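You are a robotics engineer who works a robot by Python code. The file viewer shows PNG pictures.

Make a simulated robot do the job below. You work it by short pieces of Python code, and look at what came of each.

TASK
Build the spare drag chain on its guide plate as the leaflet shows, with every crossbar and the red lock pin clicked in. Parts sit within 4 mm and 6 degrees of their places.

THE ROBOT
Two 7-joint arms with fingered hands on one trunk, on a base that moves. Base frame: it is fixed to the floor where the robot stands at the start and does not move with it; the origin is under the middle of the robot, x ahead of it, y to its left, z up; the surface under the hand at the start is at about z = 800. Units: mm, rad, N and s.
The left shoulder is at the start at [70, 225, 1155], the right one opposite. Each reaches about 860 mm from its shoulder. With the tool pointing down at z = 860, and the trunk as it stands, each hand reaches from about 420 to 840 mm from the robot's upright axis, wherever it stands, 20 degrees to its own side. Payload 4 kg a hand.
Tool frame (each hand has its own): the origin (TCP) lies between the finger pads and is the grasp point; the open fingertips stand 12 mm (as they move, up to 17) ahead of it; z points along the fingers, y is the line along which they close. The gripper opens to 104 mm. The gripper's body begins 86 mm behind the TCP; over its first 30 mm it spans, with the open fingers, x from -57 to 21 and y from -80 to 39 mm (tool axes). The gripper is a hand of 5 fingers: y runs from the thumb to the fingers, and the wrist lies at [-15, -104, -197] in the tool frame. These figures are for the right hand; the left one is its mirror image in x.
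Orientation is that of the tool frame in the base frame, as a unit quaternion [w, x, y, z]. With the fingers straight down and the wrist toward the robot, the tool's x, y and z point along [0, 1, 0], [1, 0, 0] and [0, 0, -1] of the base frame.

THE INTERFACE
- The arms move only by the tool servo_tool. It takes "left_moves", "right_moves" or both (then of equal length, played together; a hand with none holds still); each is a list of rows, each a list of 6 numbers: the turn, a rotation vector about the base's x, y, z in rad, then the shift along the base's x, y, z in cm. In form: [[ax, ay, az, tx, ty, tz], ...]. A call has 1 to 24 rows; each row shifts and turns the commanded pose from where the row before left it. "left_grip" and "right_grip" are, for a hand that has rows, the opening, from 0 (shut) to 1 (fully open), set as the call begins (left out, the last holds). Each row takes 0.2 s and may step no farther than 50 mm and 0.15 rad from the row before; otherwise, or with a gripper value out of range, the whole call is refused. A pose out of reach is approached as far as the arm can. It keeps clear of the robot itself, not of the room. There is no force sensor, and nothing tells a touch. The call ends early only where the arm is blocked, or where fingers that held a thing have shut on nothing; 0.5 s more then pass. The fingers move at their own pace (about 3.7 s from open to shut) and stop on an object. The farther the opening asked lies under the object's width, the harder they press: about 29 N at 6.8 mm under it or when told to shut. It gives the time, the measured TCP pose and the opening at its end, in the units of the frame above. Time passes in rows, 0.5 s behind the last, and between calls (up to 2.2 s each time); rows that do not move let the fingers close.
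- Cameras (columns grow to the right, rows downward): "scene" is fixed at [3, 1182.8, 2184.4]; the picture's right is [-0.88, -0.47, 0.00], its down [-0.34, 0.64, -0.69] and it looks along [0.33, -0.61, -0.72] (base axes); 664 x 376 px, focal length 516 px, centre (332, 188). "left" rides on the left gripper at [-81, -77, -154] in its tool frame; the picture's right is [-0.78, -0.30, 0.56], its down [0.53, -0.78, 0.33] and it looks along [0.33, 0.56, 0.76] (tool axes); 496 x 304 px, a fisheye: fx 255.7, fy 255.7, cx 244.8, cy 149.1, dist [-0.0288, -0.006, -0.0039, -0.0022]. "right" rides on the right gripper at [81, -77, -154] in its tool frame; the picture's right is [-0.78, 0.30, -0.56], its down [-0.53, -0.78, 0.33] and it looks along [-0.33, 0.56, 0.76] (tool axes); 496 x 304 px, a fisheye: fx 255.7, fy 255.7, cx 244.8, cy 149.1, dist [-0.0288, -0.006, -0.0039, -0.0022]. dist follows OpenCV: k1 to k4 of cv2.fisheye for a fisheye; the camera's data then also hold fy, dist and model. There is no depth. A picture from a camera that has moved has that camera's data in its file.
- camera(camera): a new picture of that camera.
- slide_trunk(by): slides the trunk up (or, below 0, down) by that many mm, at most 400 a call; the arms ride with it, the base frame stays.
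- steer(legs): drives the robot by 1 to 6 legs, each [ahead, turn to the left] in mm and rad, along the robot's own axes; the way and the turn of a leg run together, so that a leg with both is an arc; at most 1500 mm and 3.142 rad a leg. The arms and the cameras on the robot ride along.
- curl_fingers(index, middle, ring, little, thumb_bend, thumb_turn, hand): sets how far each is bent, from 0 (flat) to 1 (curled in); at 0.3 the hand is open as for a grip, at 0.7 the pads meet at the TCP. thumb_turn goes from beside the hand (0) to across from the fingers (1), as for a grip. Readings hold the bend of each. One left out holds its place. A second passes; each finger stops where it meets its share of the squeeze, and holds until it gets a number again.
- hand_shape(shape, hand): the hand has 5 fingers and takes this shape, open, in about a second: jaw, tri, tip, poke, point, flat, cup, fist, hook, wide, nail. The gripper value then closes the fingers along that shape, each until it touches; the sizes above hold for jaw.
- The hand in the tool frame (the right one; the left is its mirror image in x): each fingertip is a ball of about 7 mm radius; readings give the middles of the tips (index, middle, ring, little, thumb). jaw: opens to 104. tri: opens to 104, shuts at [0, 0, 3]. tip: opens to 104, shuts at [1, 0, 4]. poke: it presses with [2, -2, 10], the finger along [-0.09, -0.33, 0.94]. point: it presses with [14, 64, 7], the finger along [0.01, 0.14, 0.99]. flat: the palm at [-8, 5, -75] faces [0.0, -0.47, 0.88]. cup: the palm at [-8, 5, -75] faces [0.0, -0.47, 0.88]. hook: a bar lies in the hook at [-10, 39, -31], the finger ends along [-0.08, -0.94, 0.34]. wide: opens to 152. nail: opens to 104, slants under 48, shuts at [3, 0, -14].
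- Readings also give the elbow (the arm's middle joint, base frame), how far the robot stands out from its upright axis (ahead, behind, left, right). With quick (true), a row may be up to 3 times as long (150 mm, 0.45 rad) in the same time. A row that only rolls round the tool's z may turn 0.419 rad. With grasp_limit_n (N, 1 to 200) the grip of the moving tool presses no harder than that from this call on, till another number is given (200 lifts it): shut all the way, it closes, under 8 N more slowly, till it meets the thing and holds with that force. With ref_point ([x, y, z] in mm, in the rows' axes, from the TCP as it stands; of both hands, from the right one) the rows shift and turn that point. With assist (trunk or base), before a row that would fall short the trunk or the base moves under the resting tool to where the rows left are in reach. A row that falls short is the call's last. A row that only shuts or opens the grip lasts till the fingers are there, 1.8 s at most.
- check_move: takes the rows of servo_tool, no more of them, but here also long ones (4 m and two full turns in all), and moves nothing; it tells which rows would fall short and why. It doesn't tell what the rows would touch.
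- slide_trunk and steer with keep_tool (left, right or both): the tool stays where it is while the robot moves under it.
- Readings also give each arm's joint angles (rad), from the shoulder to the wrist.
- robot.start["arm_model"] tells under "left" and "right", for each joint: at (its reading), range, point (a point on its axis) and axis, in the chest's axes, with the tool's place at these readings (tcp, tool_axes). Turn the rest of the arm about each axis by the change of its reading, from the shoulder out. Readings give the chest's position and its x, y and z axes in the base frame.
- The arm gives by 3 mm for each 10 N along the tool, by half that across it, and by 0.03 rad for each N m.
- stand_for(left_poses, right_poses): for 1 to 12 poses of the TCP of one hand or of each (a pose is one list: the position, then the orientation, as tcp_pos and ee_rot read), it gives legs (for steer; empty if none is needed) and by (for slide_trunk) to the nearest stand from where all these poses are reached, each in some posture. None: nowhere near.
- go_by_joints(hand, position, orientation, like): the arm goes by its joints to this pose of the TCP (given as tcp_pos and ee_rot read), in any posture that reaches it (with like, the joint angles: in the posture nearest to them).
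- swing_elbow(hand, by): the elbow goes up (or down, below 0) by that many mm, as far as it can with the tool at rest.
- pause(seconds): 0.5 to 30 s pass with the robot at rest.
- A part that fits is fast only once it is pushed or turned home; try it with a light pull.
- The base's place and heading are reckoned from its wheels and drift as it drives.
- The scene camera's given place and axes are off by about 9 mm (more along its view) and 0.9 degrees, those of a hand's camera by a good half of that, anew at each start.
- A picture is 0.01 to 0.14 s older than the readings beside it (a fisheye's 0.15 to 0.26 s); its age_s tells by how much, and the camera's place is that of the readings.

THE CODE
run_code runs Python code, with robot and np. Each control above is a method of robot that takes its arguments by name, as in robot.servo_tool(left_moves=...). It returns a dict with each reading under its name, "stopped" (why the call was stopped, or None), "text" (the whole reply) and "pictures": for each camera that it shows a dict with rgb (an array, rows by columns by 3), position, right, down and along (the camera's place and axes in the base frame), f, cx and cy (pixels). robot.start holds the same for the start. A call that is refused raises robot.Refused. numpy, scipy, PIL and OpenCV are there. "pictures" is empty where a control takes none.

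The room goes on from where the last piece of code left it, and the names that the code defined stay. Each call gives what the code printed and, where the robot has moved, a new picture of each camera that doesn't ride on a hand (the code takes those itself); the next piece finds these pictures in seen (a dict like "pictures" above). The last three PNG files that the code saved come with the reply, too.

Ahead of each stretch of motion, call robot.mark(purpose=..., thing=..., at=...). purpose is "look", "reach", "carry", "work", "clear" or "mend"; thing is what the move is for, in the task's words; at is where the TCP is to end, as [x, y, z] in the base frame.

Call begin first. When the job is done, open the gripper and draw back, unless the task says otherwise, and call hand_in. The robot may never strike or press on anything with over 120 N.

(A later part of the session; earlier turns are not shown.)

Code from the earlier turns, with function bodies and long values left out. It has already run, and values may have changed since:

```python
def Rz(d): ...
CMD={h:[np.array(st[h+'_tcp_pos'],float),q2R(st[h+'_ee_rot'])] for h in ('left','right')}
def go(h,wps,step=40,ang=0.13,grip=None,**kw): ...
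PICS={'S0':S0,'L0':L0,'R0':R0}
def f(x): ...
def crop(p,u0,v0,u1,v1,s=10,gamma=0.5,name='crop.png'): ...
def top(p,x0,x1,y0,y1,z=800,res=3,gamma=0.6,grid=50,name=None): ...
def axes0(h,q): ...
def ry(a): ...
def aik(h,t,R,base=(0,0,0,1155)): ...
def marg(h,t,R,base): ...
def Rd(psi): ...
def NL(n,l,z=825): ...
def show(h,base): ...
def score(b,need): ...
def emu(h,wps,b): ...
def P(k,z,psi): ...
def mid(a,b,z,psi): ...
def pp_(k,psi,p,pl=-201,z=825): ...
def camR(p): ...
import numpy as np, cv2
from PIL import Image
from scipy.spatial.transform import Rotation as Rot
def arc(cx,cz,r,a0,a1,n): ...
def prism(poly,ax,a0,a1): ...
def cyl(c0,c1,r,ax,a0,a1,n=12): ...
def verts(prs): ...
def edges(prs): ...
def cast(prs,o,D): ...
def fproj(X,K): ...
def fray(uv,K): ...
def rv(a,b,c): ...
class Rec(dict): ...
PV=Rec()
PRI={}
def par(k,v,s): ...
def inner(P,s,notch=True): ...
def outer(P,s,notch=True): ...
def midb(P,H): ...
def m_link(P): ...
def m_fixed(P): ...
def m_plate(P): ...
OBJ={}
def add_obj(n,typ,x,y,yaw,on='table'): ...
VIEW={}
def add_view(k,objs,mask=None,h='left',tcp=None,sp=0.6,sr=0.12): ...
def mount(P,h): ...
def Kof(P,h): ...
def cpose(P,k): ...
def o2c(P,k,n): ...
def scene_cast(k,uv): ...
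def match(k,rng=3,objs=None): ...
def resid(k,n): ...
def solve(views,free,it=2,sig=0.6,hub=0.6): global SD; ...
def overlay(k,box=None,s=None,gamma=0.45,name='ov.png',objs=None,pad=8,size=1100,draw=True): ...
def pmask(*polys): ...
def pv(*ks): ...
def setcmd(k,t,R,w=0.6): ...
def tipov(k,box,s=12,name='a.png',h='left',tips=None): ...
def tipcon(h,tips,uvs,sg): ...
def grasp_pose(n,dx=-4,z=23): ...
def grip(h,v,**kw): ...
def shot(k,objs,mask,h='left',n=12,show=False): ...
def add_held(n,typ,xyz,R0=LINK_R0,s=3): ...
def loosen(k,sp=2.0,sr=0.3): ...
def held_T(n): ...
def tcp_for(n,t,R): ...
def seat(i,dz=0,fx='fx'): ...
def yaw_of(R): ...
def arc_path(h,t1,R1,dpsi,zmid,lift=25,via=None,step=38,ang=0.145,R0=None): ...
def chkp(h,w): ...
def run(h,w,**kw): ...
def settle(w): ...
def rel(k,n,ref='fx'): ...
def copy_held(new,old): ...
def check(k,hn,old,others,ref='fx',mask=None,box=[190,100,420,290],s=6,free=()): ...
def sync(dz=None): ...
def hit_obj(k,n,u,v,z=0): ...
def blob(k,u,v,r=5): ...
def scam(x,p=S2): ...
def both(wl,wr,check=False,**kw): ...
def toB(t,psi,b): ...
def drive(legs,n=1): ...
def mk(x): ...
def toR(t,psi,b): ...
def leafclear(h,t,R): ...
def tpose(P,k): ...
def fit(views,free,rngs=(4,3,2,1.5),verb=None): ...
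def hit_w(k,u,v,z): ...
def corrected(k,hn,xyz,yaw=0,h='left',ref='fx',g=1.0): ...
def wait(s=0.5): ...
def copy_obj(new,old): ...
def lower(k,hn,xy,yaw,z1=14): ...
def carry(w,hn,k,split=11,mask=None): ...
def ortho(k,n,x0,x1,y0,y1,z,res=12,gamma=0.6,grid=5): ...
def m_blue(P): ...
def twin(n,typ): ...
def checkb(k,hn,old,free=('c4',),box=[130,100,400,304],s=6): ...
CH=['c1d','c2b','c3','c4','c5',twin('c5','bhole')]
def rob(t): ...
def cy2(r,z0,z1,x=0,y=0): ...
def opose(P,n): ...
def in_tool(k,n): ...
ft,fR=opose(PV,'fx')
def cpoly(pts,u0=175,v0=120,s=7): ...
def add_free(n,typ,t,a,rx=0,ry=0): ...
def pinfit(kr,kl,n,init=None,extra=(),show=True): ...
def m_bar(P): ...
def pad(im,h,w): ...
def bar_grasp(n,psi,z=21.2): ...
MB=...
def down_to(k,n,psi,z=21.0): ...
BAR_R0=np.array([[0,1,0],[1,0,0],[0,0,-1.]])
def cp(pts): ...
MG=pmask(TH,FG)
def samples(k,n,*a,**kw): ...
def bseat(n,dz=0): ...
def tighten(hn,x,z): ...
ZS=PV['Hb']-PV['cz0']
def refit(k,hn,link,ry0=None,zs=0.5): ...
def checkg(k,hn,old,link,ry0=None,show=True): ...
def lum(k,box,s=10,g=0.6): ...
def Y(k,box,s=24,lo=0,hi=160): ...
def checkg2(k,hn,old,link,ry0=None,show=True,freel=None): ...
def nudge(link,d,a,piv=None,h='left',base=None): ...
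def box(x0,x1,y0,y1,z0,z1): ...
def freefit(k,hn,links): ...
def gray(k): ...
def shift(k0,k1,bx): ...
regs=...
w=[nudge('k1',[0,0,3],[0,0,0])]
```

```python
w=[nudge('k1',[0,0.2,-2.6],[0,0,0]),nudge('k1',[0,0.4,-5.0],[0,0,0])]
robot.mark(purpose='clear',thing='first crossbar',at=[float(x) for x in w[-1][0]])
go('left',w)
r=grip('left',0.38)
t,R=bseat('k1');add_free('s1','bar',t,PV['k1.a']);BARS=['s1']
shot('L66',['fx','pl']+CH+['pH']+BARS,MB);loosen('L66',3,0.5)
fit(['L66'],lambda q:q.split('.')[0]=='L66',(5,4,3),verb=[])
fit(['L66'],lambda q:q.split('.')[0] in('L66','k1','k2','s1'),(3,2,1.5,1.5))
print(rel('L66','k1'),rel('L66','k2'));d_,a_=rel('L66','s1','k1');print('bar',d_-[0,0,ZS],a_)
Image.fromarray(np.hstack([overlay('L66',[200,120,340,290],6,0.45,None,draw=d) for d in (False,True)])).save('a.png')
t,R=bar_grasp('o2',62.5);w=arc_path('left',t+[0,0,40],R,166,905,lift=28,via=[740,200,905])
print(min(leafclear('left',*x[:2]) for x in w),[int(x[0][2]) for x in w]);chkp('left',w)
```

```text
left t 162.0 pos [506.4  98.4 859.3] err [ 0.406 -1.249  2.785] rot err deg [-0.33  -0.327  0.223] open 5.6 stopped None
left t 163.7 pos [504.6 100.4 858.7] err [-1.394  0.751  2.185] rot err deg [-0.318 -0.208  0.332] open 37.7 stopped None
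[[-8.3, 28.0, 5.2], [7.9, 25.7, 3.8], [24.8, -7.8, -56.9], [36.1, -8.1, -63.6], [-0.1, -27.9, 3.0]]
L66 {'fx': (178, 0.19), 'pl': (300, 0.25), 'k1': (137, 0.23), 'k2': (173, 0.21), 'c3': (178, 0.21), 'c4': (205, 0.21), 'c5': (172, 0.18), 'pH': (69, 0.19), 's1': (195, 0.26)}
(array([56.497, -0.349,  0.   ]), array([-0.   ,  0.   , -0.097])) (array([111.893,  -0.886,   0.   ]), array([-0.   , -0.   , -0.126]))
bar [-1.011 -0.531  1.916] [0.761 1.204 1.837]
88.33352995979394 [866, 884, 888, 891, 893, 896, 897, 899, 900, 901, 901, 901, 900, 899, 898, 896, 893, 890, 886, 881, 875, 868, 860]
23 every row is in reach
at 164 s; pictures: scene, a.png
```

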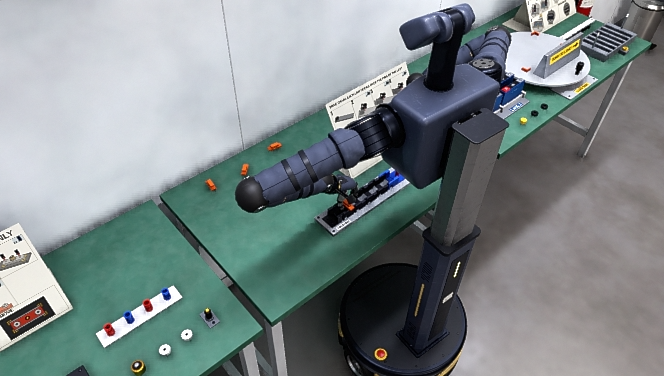

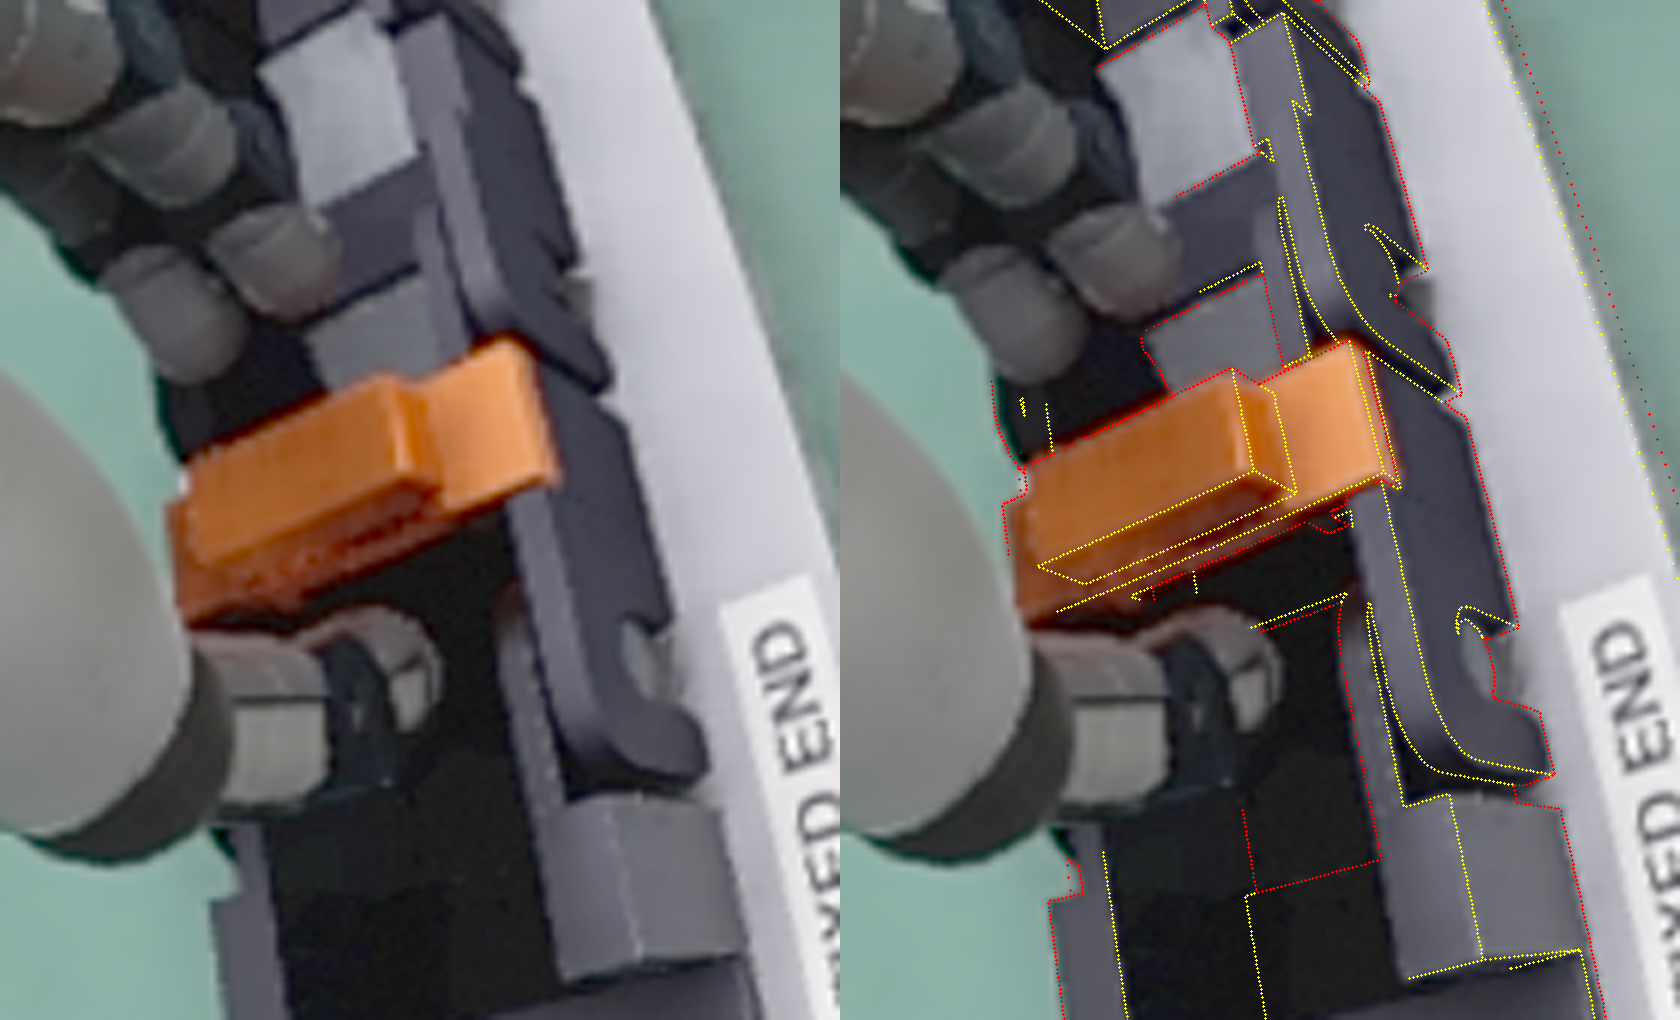

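```python
robot.mark(purpose='reach',thing='second crossbar',at=bar_grasp('o2',62.5)[0].tolist())
r=run('left',w);wait();print(r['left_joint angles'])
shot('L67',['o2'],MB);loosen('L67',0.3,0.3)
overlay('L67',[150,60,400,290],4,0.7,'a.png');print(in_tool('L67','o2'))
```

```text
23 every row is in reach
left t 168.7 pos [1000.3  225.6  863. ] err [-0.184 -0.38   2.168] rot err deg [0.443 0.363 0.659] open 37.7 stopped None
[0.97, 0.651, -1.119, 0.892, 0.524, -1.475, 1.834]
[ 0.128 -0.011 62.004]
at 169 s; pictures: scene, a.png
```

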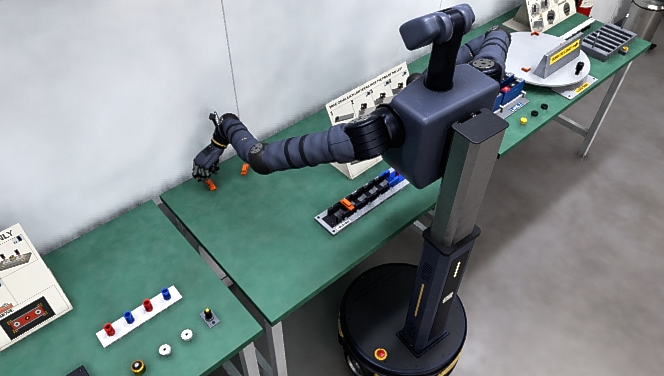

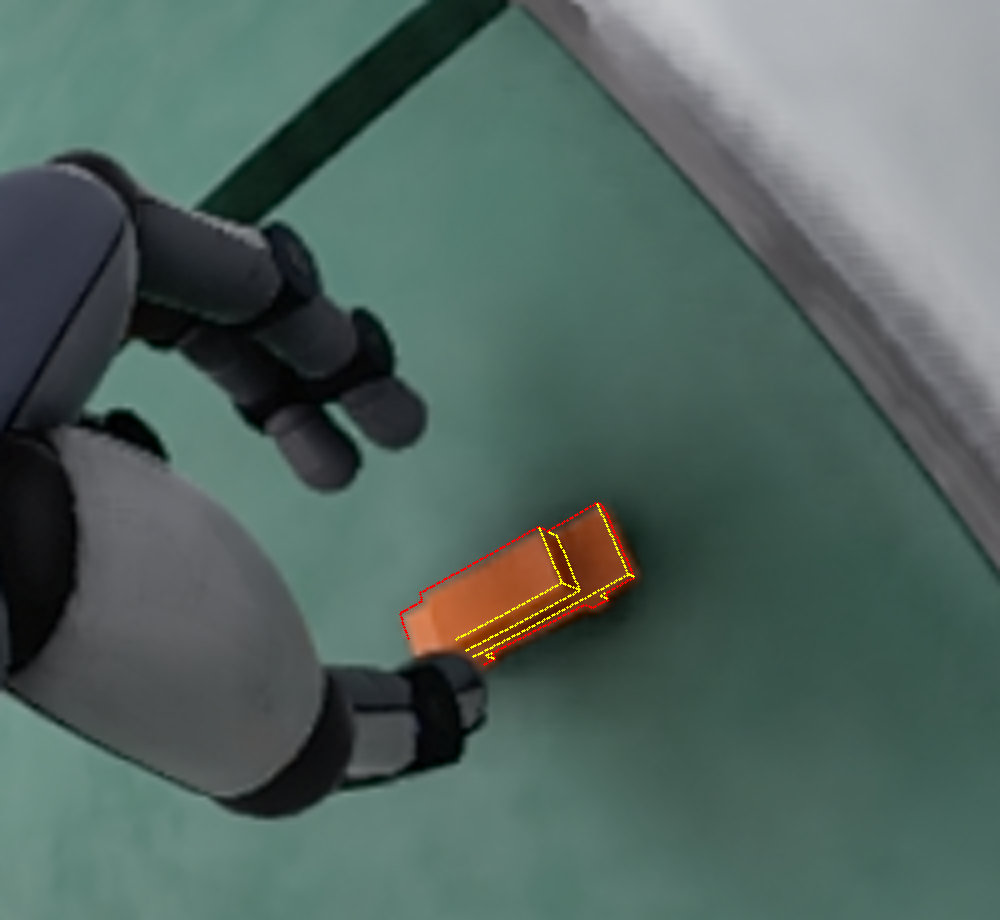

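```python
copy_obj('o2b','o2');VIEW['L67']['objs']=['o2b']
fit(['L67'],lambda q:q.split('.')[0]=='o2b',(5,4,3,2,1.5));pv('o2b.');print(in_tool('L67','o2b'),tpose(PV,'L67')[0]-VIEW['L67']['cmd'][0])
overlay('L67',[230,170,330,240],10,0.7,'b.png')
assert np.hypot(PV['o2b.x']-PV['o2.x'],PV['o2b.y']-PV['o2.y'])<5
r=down_to('L67','o2b',62.5)
r=grip('left',0.0,grasp_limit_n=20)
add_held('g2','bar',[0,0,21],BAR_R0,5);shot('L68',['g2'],MG)
fit(['L68'],lambda q:q in('g2.x','g2.y','g2.rz'),(6,4,3));fit(['L68'],lambda q:q.split('.')[0]=='g2',(2,1.5));pv('g2.');pv('g1.')
overlay('L68',[190,120,340,280],7,name='a.png',gamma=0.7);
```

```text
L67 {'o2b': (152, 0.23)}
o2b.x=1000.30(0.14), o2b.y=224.95(0.10), o2b.a=62.63(0.34)
[-0.18  -1.016 62.002] [ 0.219 -0.174  0.804]
left t 170.3 pos [1000.3  227.2  820.7] err [0.223 2.08  0.872] rot err deg [0.443 0.364 0.299] open 37.7 stopped None
left t 172.0 pos [1000.3  226.1  822.5] err [0.223 0.98  2.672] rot err deg [0.415 0.253 0.299] open 5.5 stopped None
[[-9.1, 8.1, 4.9], [7.6, 10.1, 4.1], [25.1, -6.5, -59.2], [36.3, -7.6, -64.8], [0.3, -14.6, 3.3]]
L68 {'g2': (146, 0.49)}
L68 {'g2': (128, 0.26)}
g2.x=-0.06(0.60), g2.rx=2.79(0.96), g2.y=-3.76(0.60), g2.ry=-0.33(1.34), g2.z=20.61(1.06), g2.rz=4.69(0.66)
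g1.x=0.14(0.00), g1.rx=0.98(0.00), g1.y=-1.54(0.00), g1.ry=1.40(0.00), g1.z=21.08(0.00), g1.rz=6.46(0.00)
at 172 s; pictures: scene, b.png, a.png
```

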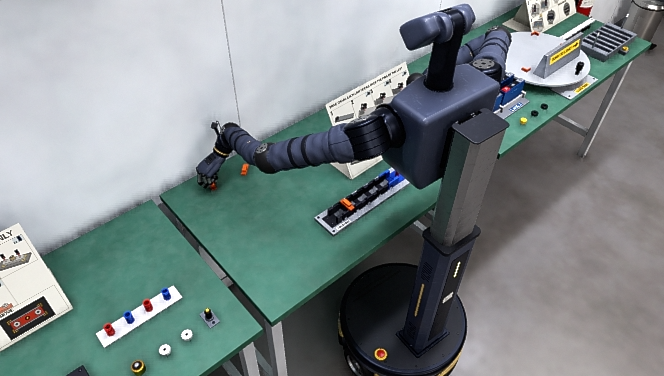

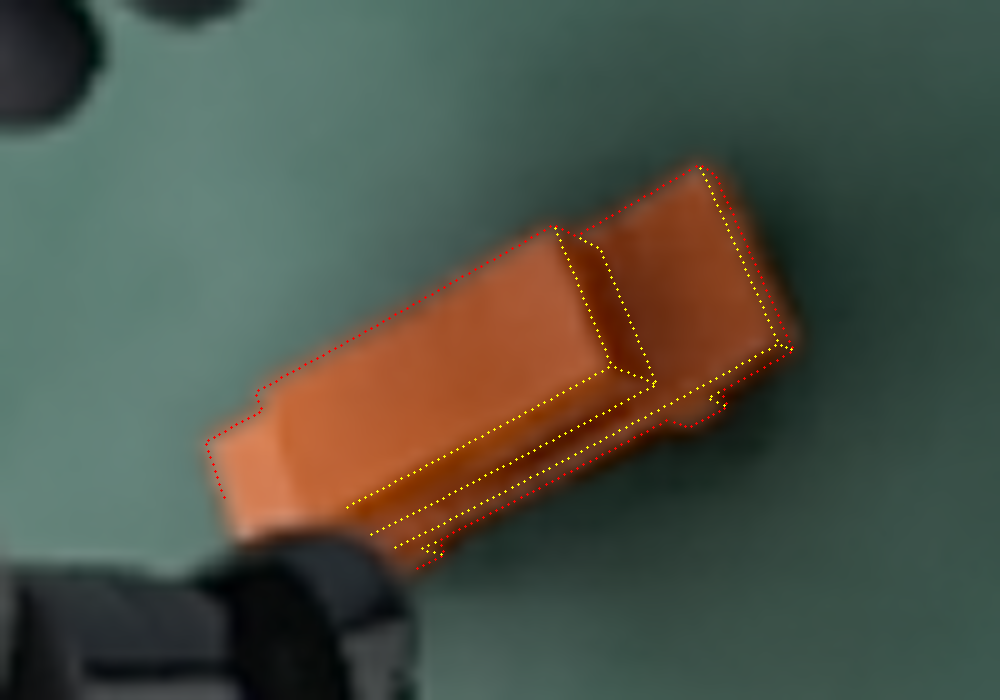

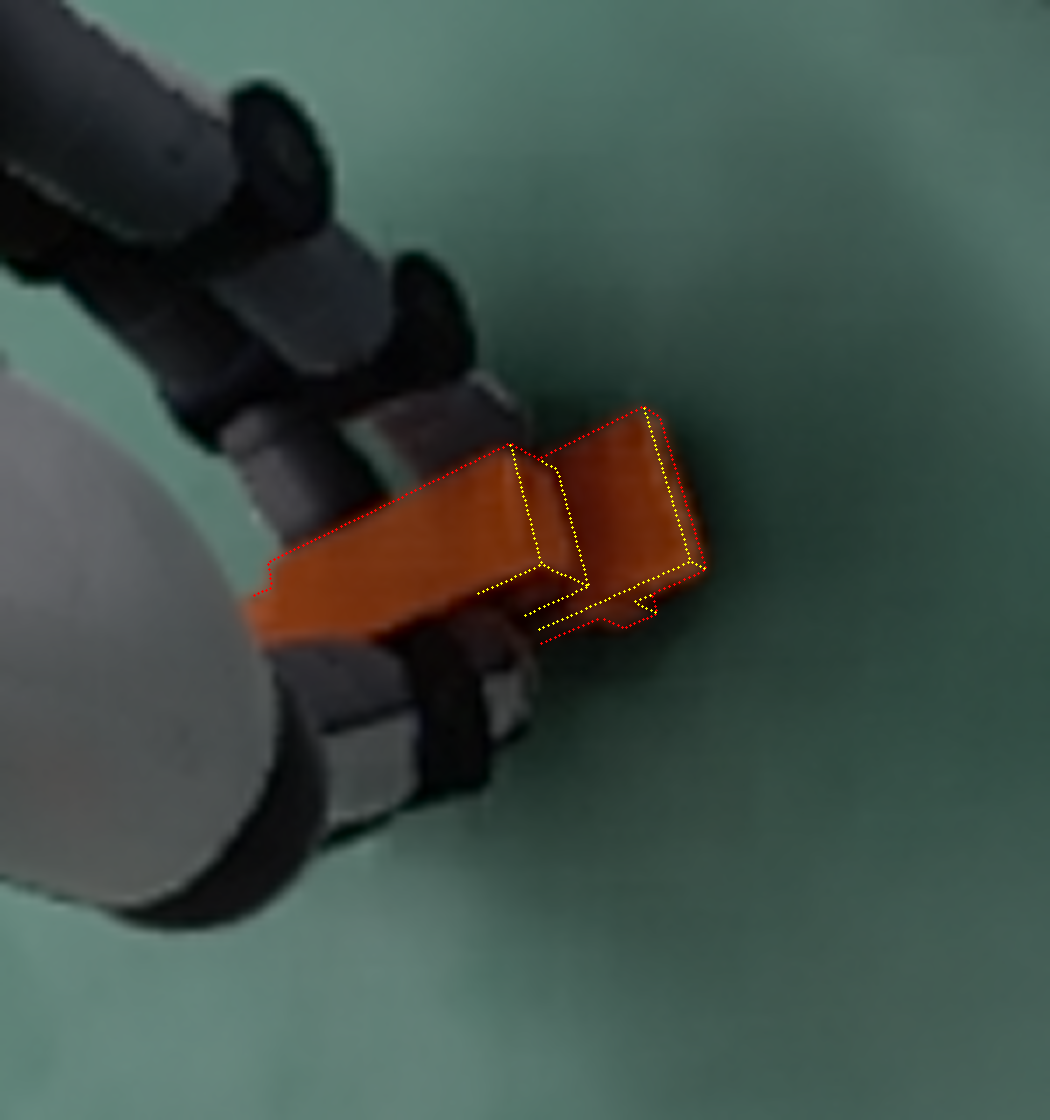

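```python
GP=[-0.1,21.0];tighten('g2',*GP);fit(['L68'],lambda q:q.split('.')[0]=='g2',(2,1.5));pv('g2.')
t,R=tcp_for('g2',*bseat('k2',22))
w=arc_path('left',t+[0,0,8],R,-168,903,lift=22,via=[740,190,905])+[(t,R)];print([int(a[0][2]) for a in w]);lc=min(leafclear('left',*x[:2]) for x in w);print(lc);assert lc>15
robot.mark(purpose='carry',thing='second crossbar',at=tcp_for('g2',*bseat('k2'))[0].tolist())
r=run('left',w);wait();print(r['left_joint angles'],r['left_fingertips'])
checkg2('L69','g2b','g2','k2',freel=['k1','k2','s1'])
d_,a_=rel('L69','s1','k1');print('bar1',d_-[0,0,ZS],a_)
overlay('L69',[190,100,380,304],6,0.5,'b.png');
```

```text
L68 {'g2': (130, 0.27)}
g2.x=-0.01(0.32), g2.rx=2.82(0.95), g2.y=-3.62(0.39), g2.ry=-0.41(0.87), g2.z=20.88(0.55), g2.rz=4.75(0.52)
[827, 841, 852, 862, 870, 877, 882, 887, 891, 894, 896, 898, 899, 899, 899, 899, 898, 897, 895, 893, 891, 888, 885, 877]
65.97611198860079
24 left hand would fall short: row 9, 10 (row 9: joint 4 at its end (1 is at the shoulder); short by 12.0 mm and 0.052 rad; another posture of the arm reaches the last pose; with assist the robot looks for a place from which the rows are in reach)
Traceback (most recent call last):
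  File "code112", line 5, in <module>
    r=run('left',w);wait();print(r['left_joint angles'],r['left_fingertips'])
  File "code22", line 30, in run
    assert chkp(h,w);return go(h,w,step=49,ang=0.1495,**kw)
           ~~~~^^^^^
AssertionError
at 172 s; pictures: scene
```

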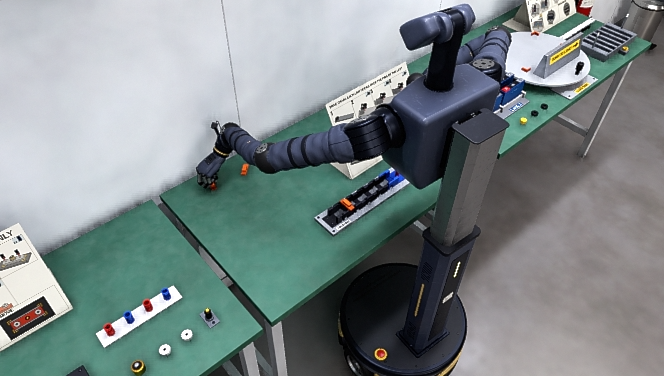

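```python
def arc2(h,t1,R1,dpsi,zmid,lift=25,via=None,step=42,ang=0.147,s0=0.0,s1=1.0,z1=None):
    t0,R0=CMD[h];t1=np.array(t1,float);w=[]
    if lift>0:
        w+=[(t0+[0,0,lift*0.35],R0),(t0+[0,0,lift],R0)];t0=t0+[0,0,lift]
    s=np.linspace(0,1,400)[:,None]
    c1=np.r_[t0[:2],z1 or zmid];c2=np.r_[t1[:2],zmid];cm=(c1+c2)/2 if via is None else np.array(via,float)
    B=(1-s)**4*t0+4*s*(1-s)**3*c1+6*s**2*(1-s)**2*cm+4*s**3*(1-s)*c2+s**4*t1
    rest=Rot.from_matrix((Rz(dpsi)@R0).T@R1).as_rotvec();assert np.linalg.norm(rest)<0.7,rest
    s=s[:,0];u=np.clip((s-s0)/(s1-s0),0,1)
    RR=lambda x:Rz(dpsi*x)@R0@Rot.from_rotvec(rest*x).as_matrix()
    tot=sum(Rot.from_matrix(RR(x+0.1)@RR(x).T).magnitude() for x in np.arange(10)/10)
    c=np.r_[0,np.cumsum(np.maximum(np.linalg.norm(np.diff(B,axis=0),axis=1)/step,tot*np.diff(u)/ang))]
    n=int(np.ceil(c[-1]))
    for x in np.interp(np.linspace(0,c[-1],n+1)[1:],c,s):
        w.append((np.array([np.interp(x,s,B[:,j]) for j in range(3)]),RR(np.interp(x,s,u))))
    return w
def show_path(w): print([tuple(int(v) for v in (*(fR.T@(a[0]-ft))[:2],a[0][2],np.degrees(np.arctan2(a[1][1,1],a[1][0,1])))) for a in w],'leaf',round(min(leafclear('left',*x[:2]) for x in w)))
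t,R=tcp_for('g2',*bseat('k2',22))
for s1_,via in ((0.85,[740,160,895]),(0.8,[740,190,895]),(1.0,[740,120,890])):
    w=arc2('left',t+[0,0,7],R,-168,895,lift=22,via=via,s1=s1_)+[(t,R)];show_path(w);chkp('left',w)
```

```text
[(-235, 419, 827, 62), (-235, 419, 841, 62), (-233, 417, 850, 54), (-228, 410, 857, 45), (-221, 400, 864, 37), (-211, 386, 869, 29), (-198, 369, 874, 20), (-183, 350, 878, 12), (-167, 328, 881, 4), (-149, 305, 884, -4), (-129, 280, 886, -12), (-108, 255, 888, -21), (-87, 228, 890, -29), (-65, 202, 891, -37), (-43, 175, 891, -46), (-21, 149, 892, -54), (0, 124, 892, -62), (21, 101, 892, -71), (40, 79, 891, -79), (58, 58, 891, -87), (74, 41, 890, -96), (88, 26, 889, -104), (114, 0, 884, -106), (114, 0, 877, -106)] leaf 61
24 every row is in reach
[(-235, 419, 827, 62), (-235, 419, 841, 62), (-233, 417, 849, 54), (-230, 411, 856, 46), (-224, 402, 862, 37), (-217, 390, 867, 29), (-207, 374, 872, 21), (-196, 357, 876, 13), (-182, 337, 880, 5), (-167, 316, 882, -3), (-151, 294, 885, -11), (-133, 270, 887, -19), (-115, 246, 888, -27), (-95, 222, 890, -36), (-75, 197, 891, -44), (-54, 173, 891, -52), (-33, 149, 892, -60), (-13, 126, 892, -68), (7, 104, 892, -77), (26, 83, 892, -85), (45, 64, 891, -93), (62, 47, 891, -101), (84, 26, 889, -106), (114, 0, 884, -106), (114, 0, 877, -106)] leaf 64
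25 every row is in reach
[(-235, 419, 827, 62), (-235, 419, 841, 62), (-232, 416, 851, 54), (-225, 409, 859, 46), (-214, 396, 865, 38), (-199, 380, 871, 30), (-181, 360, 876, 22), (-161, 337, 879, 14), (-139, 311, 882, 6), (-116, 284, 885, -1), (-91, 255, 887, -9), (-66, 226, 888, -17), (-41, 196, 889, -25), (-17, 166, 890, -33), (6, 137, 890, -41), (28, 109, 890, -49), (49, 83, 890, -57), (67, 60, 890, -65), (83, 39, 889, -74), (96, 22, 888, -82), (106, 10, 887, -90), (112, 2, 886, -98), (114, 0, 884, -106), (114, 0, 877, -106)] leaf 62
24 every row is in reach
at 172 s; pictures: scene
```

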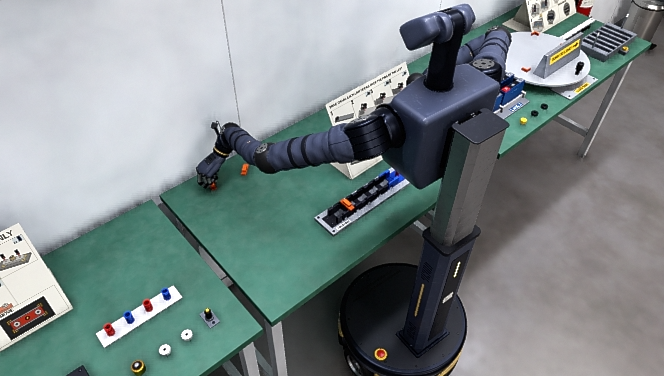

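```python
w=arc2('left',t+[0,0,7],R,-168,894,lift=22,via=[740,120,890],s1=0.95)+[(t,R)]
robot.mark(purpose='carry',thing='second crossbar',at=tcp_for('g2',*bseat('k2'))[0].tolist())
r=run('left',w);wait();print(r['left_joint angles'],r['left_fingertips'])
checkg2('L69','g2b','g2','k2',freel=['k1','k2','s1'])
d_,a_=rel('L69','s1','k1');print('bar1',d_-[0,0,ZS],a_)
overlay('L69',[190,100,380,304],6,0.5,'b.png');
```

```text
24 every row is in reach
left t 177.2 pos [481.   47.4 878.5] err [-1.992 -0.337  0.985] rot err deg [-0.291 -0.293  0.198] open 3.8 stopped None
[0.84, 1.066, -1.848, 2.419, 0.44, -0.616, 0.241] [[-8.4, 8.2, 5.4], [8.7, 9.7, 3.6], [25.7, -4.4, -65.2], [36.0, -4.5, -70.1], [0.6, -13.3, 2.3]]
L69 in hand [ 1.879 -4.163 20.976  4.56   2.939  0.41 ] ang [3.347 1.987 4.634] near [  2.558 -21.509  20.596] far [-1.109 24.263 23.342] res 0.43
tcp-cmd [-0.345 -1.36   0.09 ] link res 0.3 link (array([112.123,  -0.679,   0.   ]), array([ 0.   , -0.   , -0.138]))
bar1 [-0.783 -0.842  1.822] [-0.598  1.838  1.185]
at 178 s; pictures: scene, a.png, b.png
```

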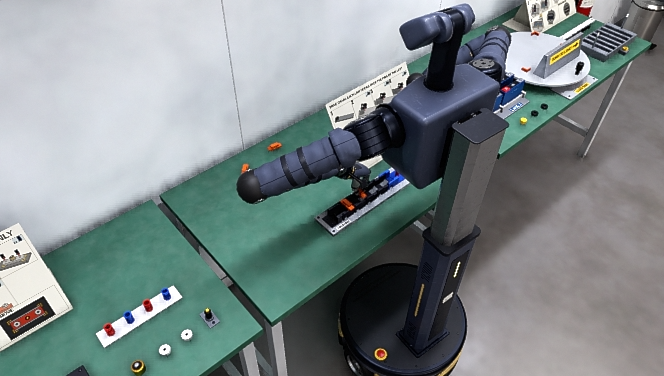

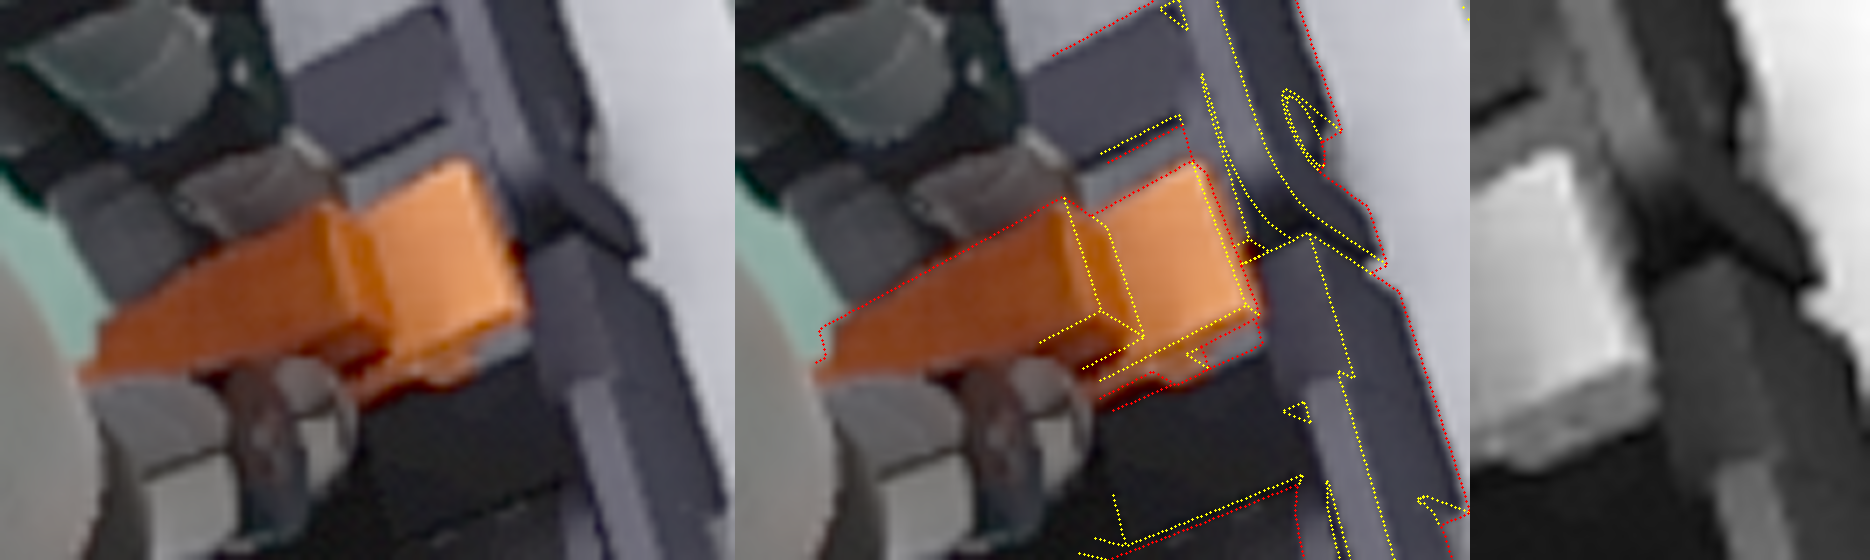

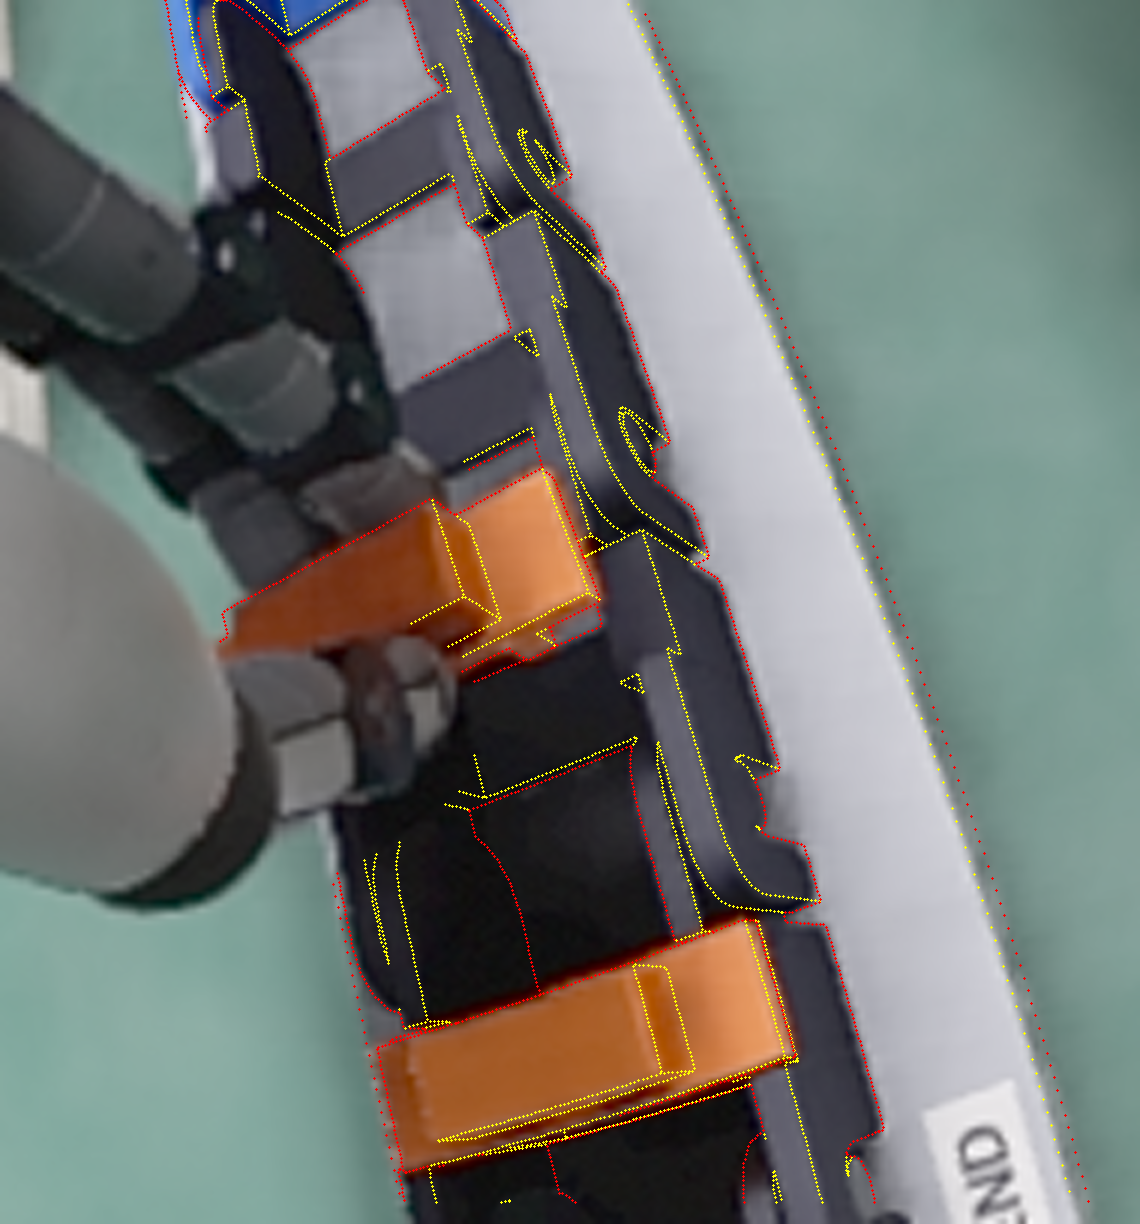

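```python
def aim(k,hn,link,x,y,dz,roll=0,yaw=0.7,tilt=0):
    # command that brings the middle of the bar's underside to (x,y,Hb+dz) of the link
    lt,lR=opose(PV,link);d,a=rel(k,hn,link);cR=lR@rv(*a);ct=lt+lR@d+cR@[0,0,PV['cz0']]
    dR=lR@rv(0,0,yaw)@rv(tilt,roll,0);dt=lt+lR@[x,y,PV['Hb']+dz];D=dR@cR.T;t,R=VIEW[k]['cmd']
    return dt+D@(t-ct),D@R
GP=[1.6,21.0]
w=[aim('L69','g2b','k2',-0.6,0.4,16,5,2.0,1.2),aim('L69','g2b','k2',-1.5,-0.2,12,7),aim('L69','g2b','k2',-1.5,-0.2,11,7)]
r=run('left',w);wait();print(r['left_fingertips'])
checkg2('L70','g2c','g2b','k2')
```

```text
3 every row is in reach
left t 178.8 pos [481.2  49.6 868.1] err [-1.373  0.429  1.668] rot err deg [-0.455 -0.175  0.249] open 3.8 stopped None
[[-8.4, 8.2, 5.4], [8.7, 9.7, 3.6], [25.7, -4.4, -65.2], [36.0, -4.5, -70.1], [0.6, -13.3, 2.3]]
L70 in hand [ 0.654 -4.231 21.039  4.835  0.125  2.193] ang [-3.014  6.998 -1.192] near [ -2.368 -23.492  12.484] far [-1.562 22.435 10.013] res 0.45
tcp-cmd [ 0.091 -0.957  0.236] link res 0.27 link (array([112.08 ,  -0.845,   0.   ]), array([ 0.   ,  0.   , -0.223]))
at 179 s; pictures: scene, a.png
```

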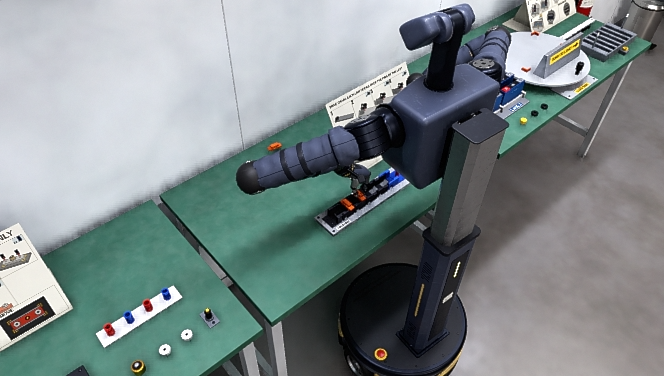

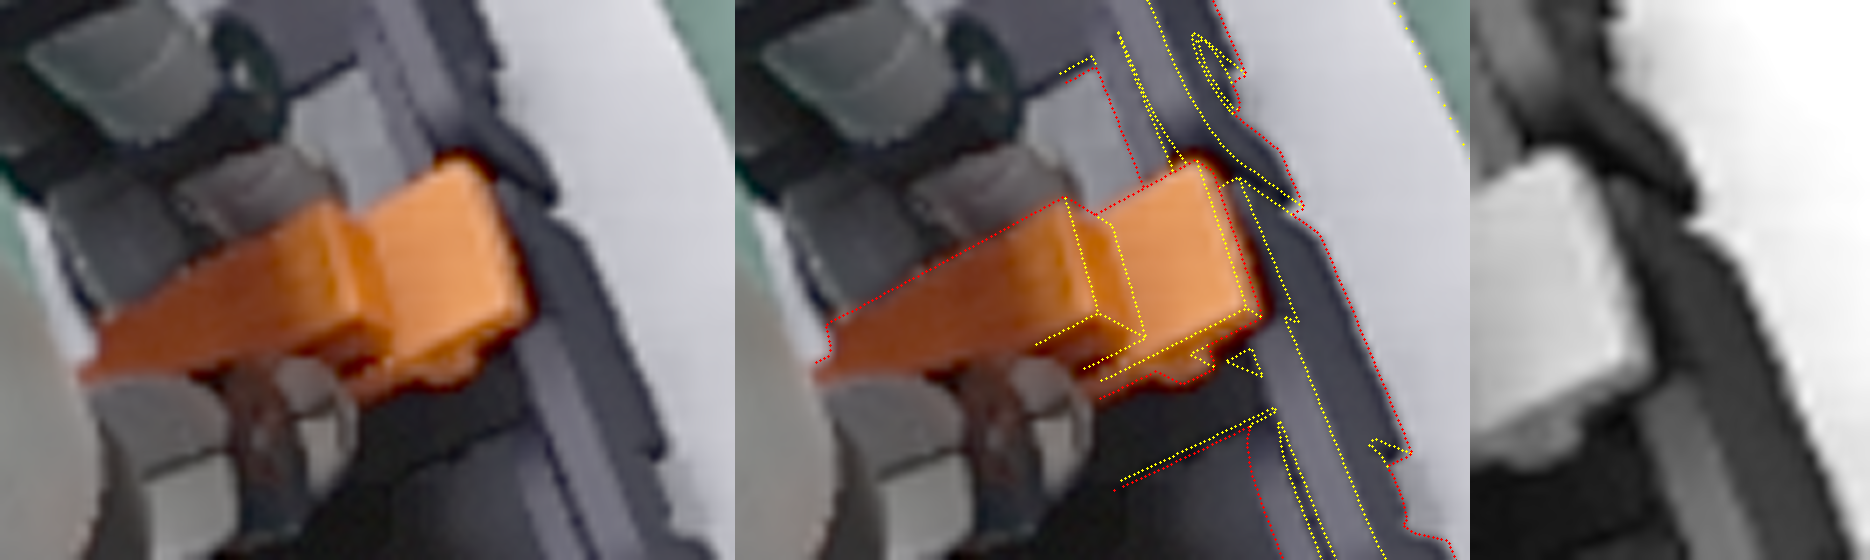

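```python
def ends(k,hn,link):
    d,a=rel(k,hn,link);Rr=rv(*a);e=[d+Rr@[0,y,PV['cz0']]-[0,0,PV['Hb']] for y in (-23,23)]
    print(k,'in hand',np.array([PV[hn+'.'+c] for c in ('x','y','z','rx','ry','rz')]),'ang',a,'near',e[0],'far',e[1],'leg y',round(d[1],2))
def joint(ks,hn,link,ry,sry=1.0):
    for k in ks: VIEW[k]['objs']=VIEW[k]['objs'][:-1]+[hn];VIEW[k]['cor']={}
    PRI[hn+'.ry']=(ry,sry);PRI[hn+'.z']=(GP[1],0.4)
    fit(ks,lambda q:q.split('.')[0] in ks+[hn],(2,1.5,1.5),verb=[])
    ends(ks[-1],hn,link)
joint(['L69','L70'],'g2c','k2',2.5)
Image.fromarray(np.vstack([np.hstack([overlay(k,[218,168,305,222],11,0.55,None,draw=d) for k in ('L69','L70')]) for d in (False,True)])).save('b.png')
```

```text
L70 in hand [ 1.305 -4.216 21.083  4.693  2.016  0.921] ang [-1.109  6.911  0.047] near [ -1.937 -23.142  11.634] far [-2.028 22.849 10.748] leg y -0.31
at 179 s; pictures: b.png
```

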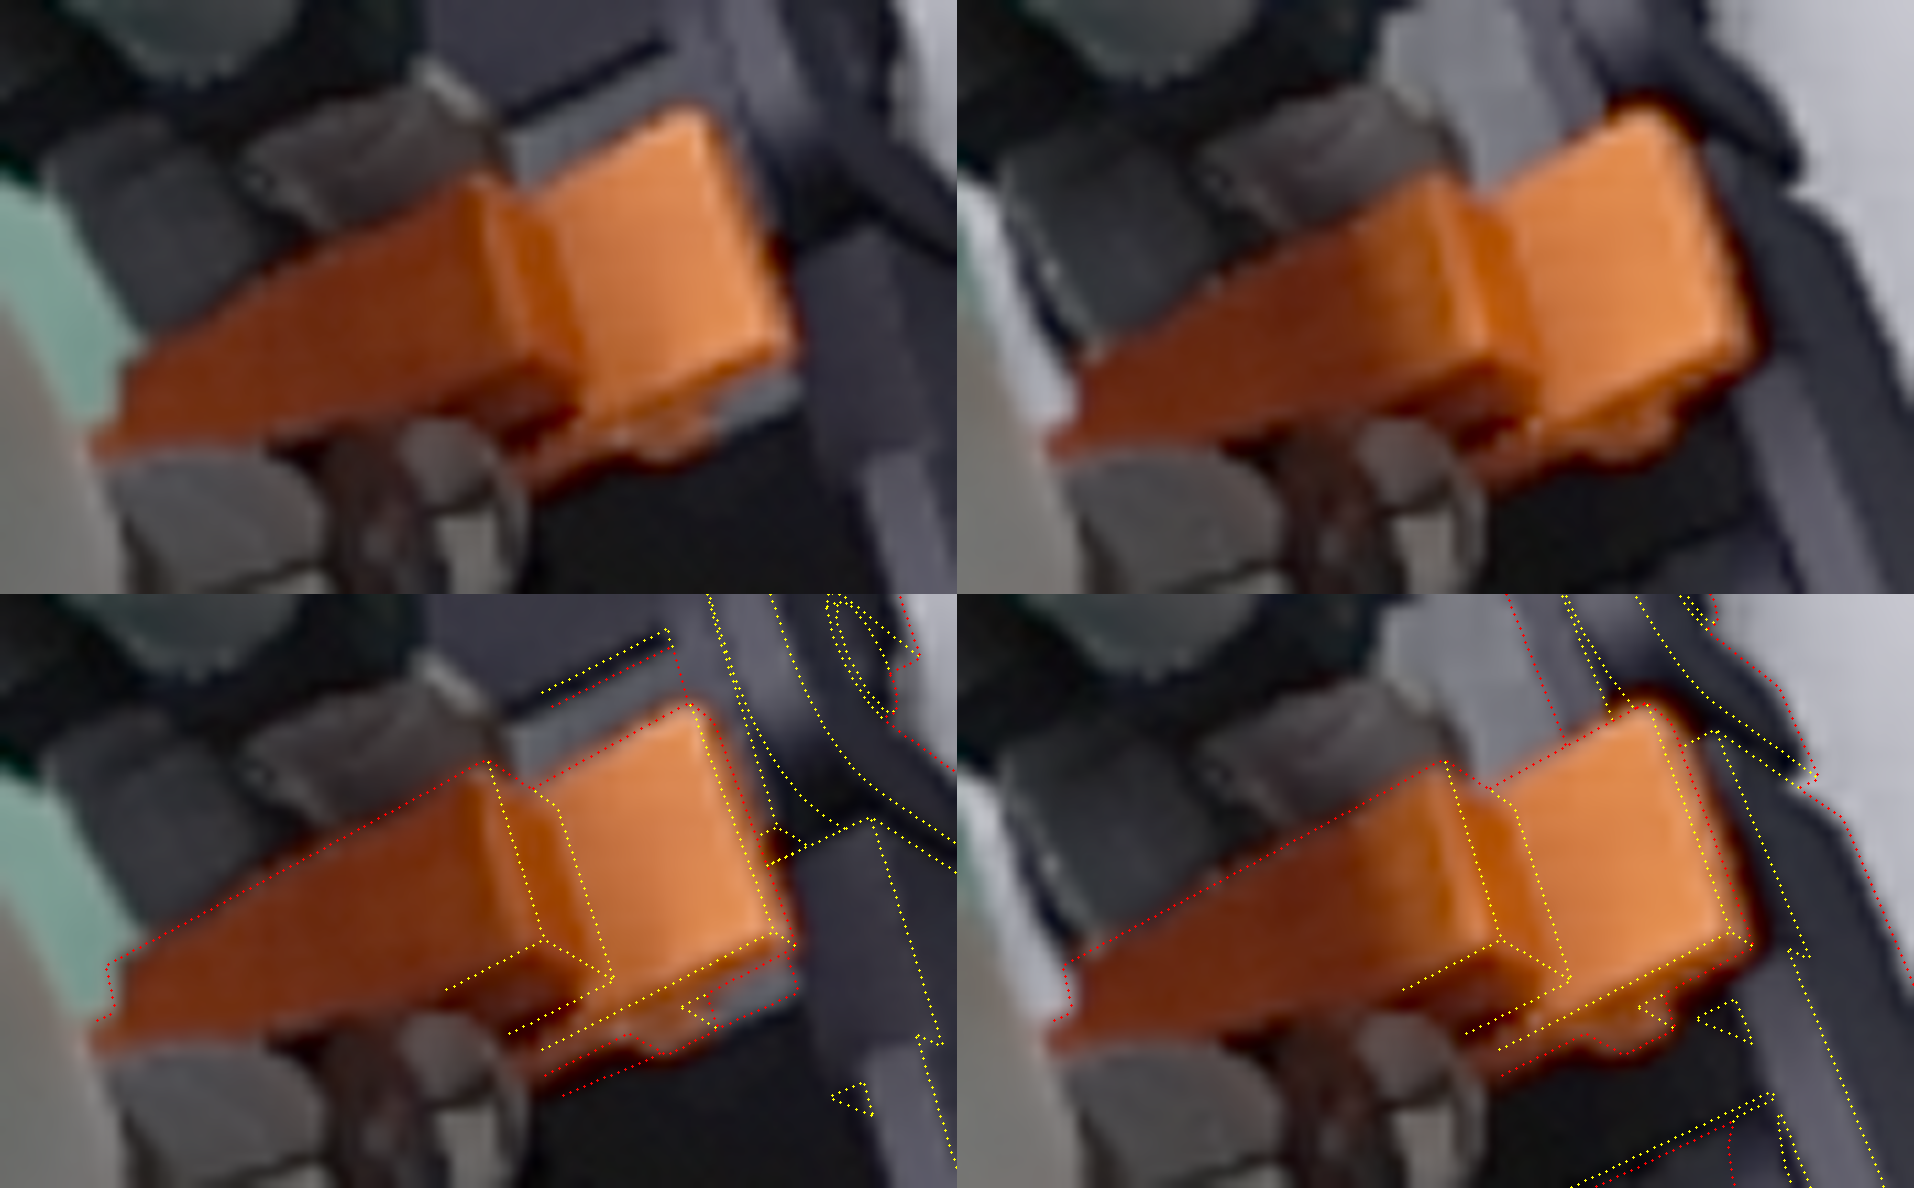

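```python
A=lambda x,dz,roll,y=-0.2,yaw=0.4:aim('L70','g2c','k2',x,y,dz,roll,yaw)
w=[A(-1.7,8.5,7),A(-1.6,6,7),A(-1.5,4.3,7),A(-1.2,3.9,7),A(-0.1,3.9,7),A(1.0,3.8,7)]
robot.mark(purpose='work',thing='second crossbar',at=A(0,0.5,0)[0].tolist())
r=go('left',w);wait();print(r['left_fingertips'])
GP=[1.3,21.05];checkg2('L71','g2d','g2c','k2')
```

```text
left t 180.8 pos [480.1  45.7 860. ] err [-1.135 -0.764  0.98 ] rot err deg [-0.113 -0.293  0.401] open 3.9 stopped None
[[-8.4, 8.2, 5.4], [8.6, 9.0, 4.3], [25.7, -4.4, -65.2], [36.0, -4.5, -70.1], [-0.1, -13.7, 2.8]]
L71 in hand [ 0.617 -4.208 21.145  4.223  0.     2.149] ang [-2.139  6.768 -0.711] near [ -0.761 -23.639   4.097] far [-0.293 22.325  2.351] res 0.4
tcp-cmd [-0.026 -0.276 -0.308] link res 0.25 link (array([112.901,  -1.179,   0.   ]), array([-0.   ,  0.   , -0.142]))
at 181 s; pictures: scene, a.png
```

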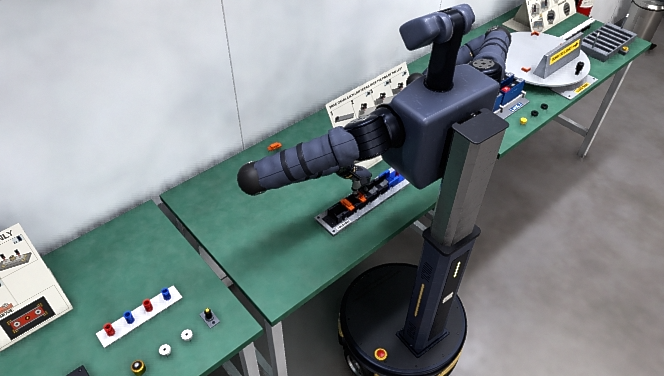

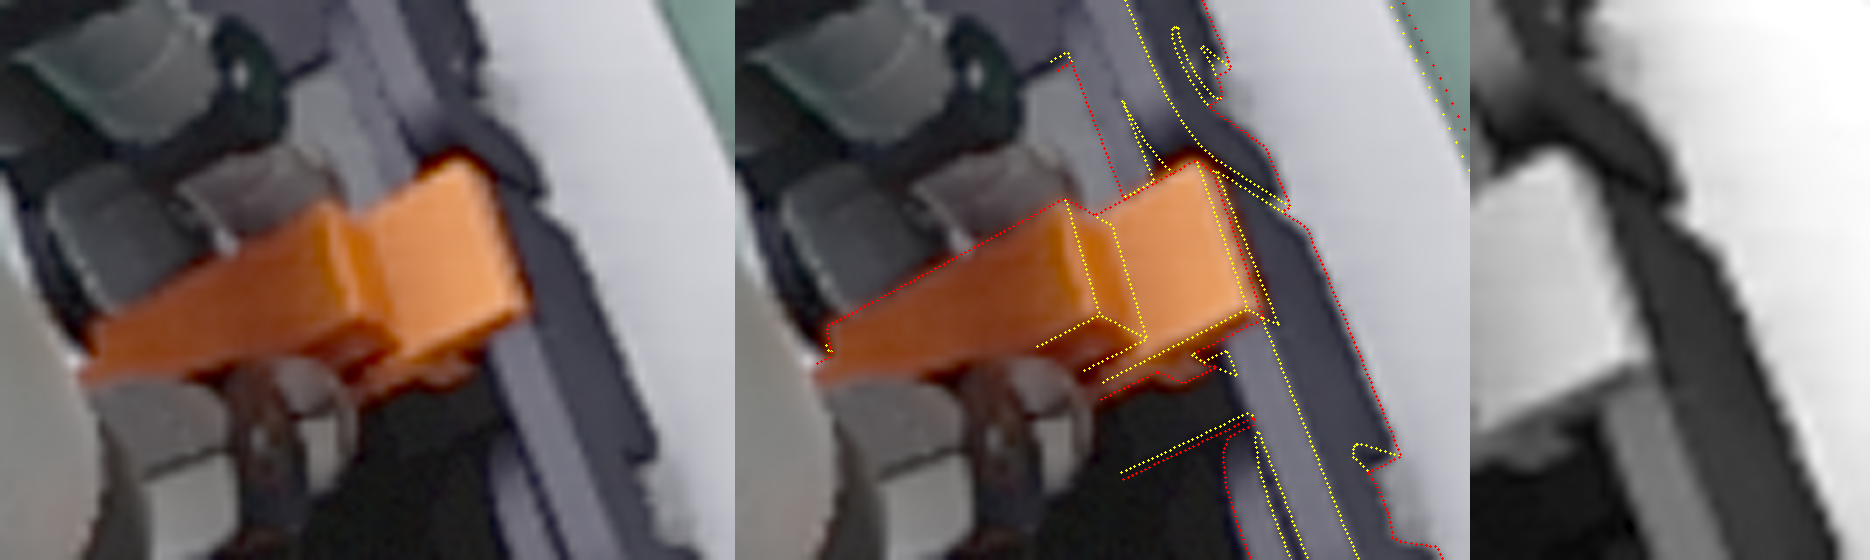

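```python
w=[A(0.4,2.9,5,0.2),A(0.4,1.7,2.5,0.2),A(0.2,0.3,0.5,0.3),A(0.1,-1.2,0,0.3)]
r=go('left',w);wait();print(r['left_fingertips'])
checkg2('L72','g2e','g2d','k2')
```

```text
left t 182.5 pos [481.6  47.8 857.1] err [-0.366 -0.117  2.782] rot err deg [-0.344 -0.288  0.225] open 3.9 stopped None
[[-8.4, 8.2, 5.4], [8.6, 9.0, 4.3], [25.7, -4.4, -65.2], [36.0, -4.5, -70.1], [-0.1, -13.7, 2.8]]
L72 in hand [ 1.12  -4.581 20.965  5.379  1.108  1.818] ang [-0.798  0.886 -0.29 ] near [ -1.011 -23.643   2.071] far [-0.783 22.352  1.429] res 0.4
tcp-cmd [-0.545 -0.14   3.2  ] link res 0.23 link (array([113.077,  -1.174,   0.   ]), array([ 0.   , -0.   , -0.299]))
at 183 s; pictures: scene, a.png
```

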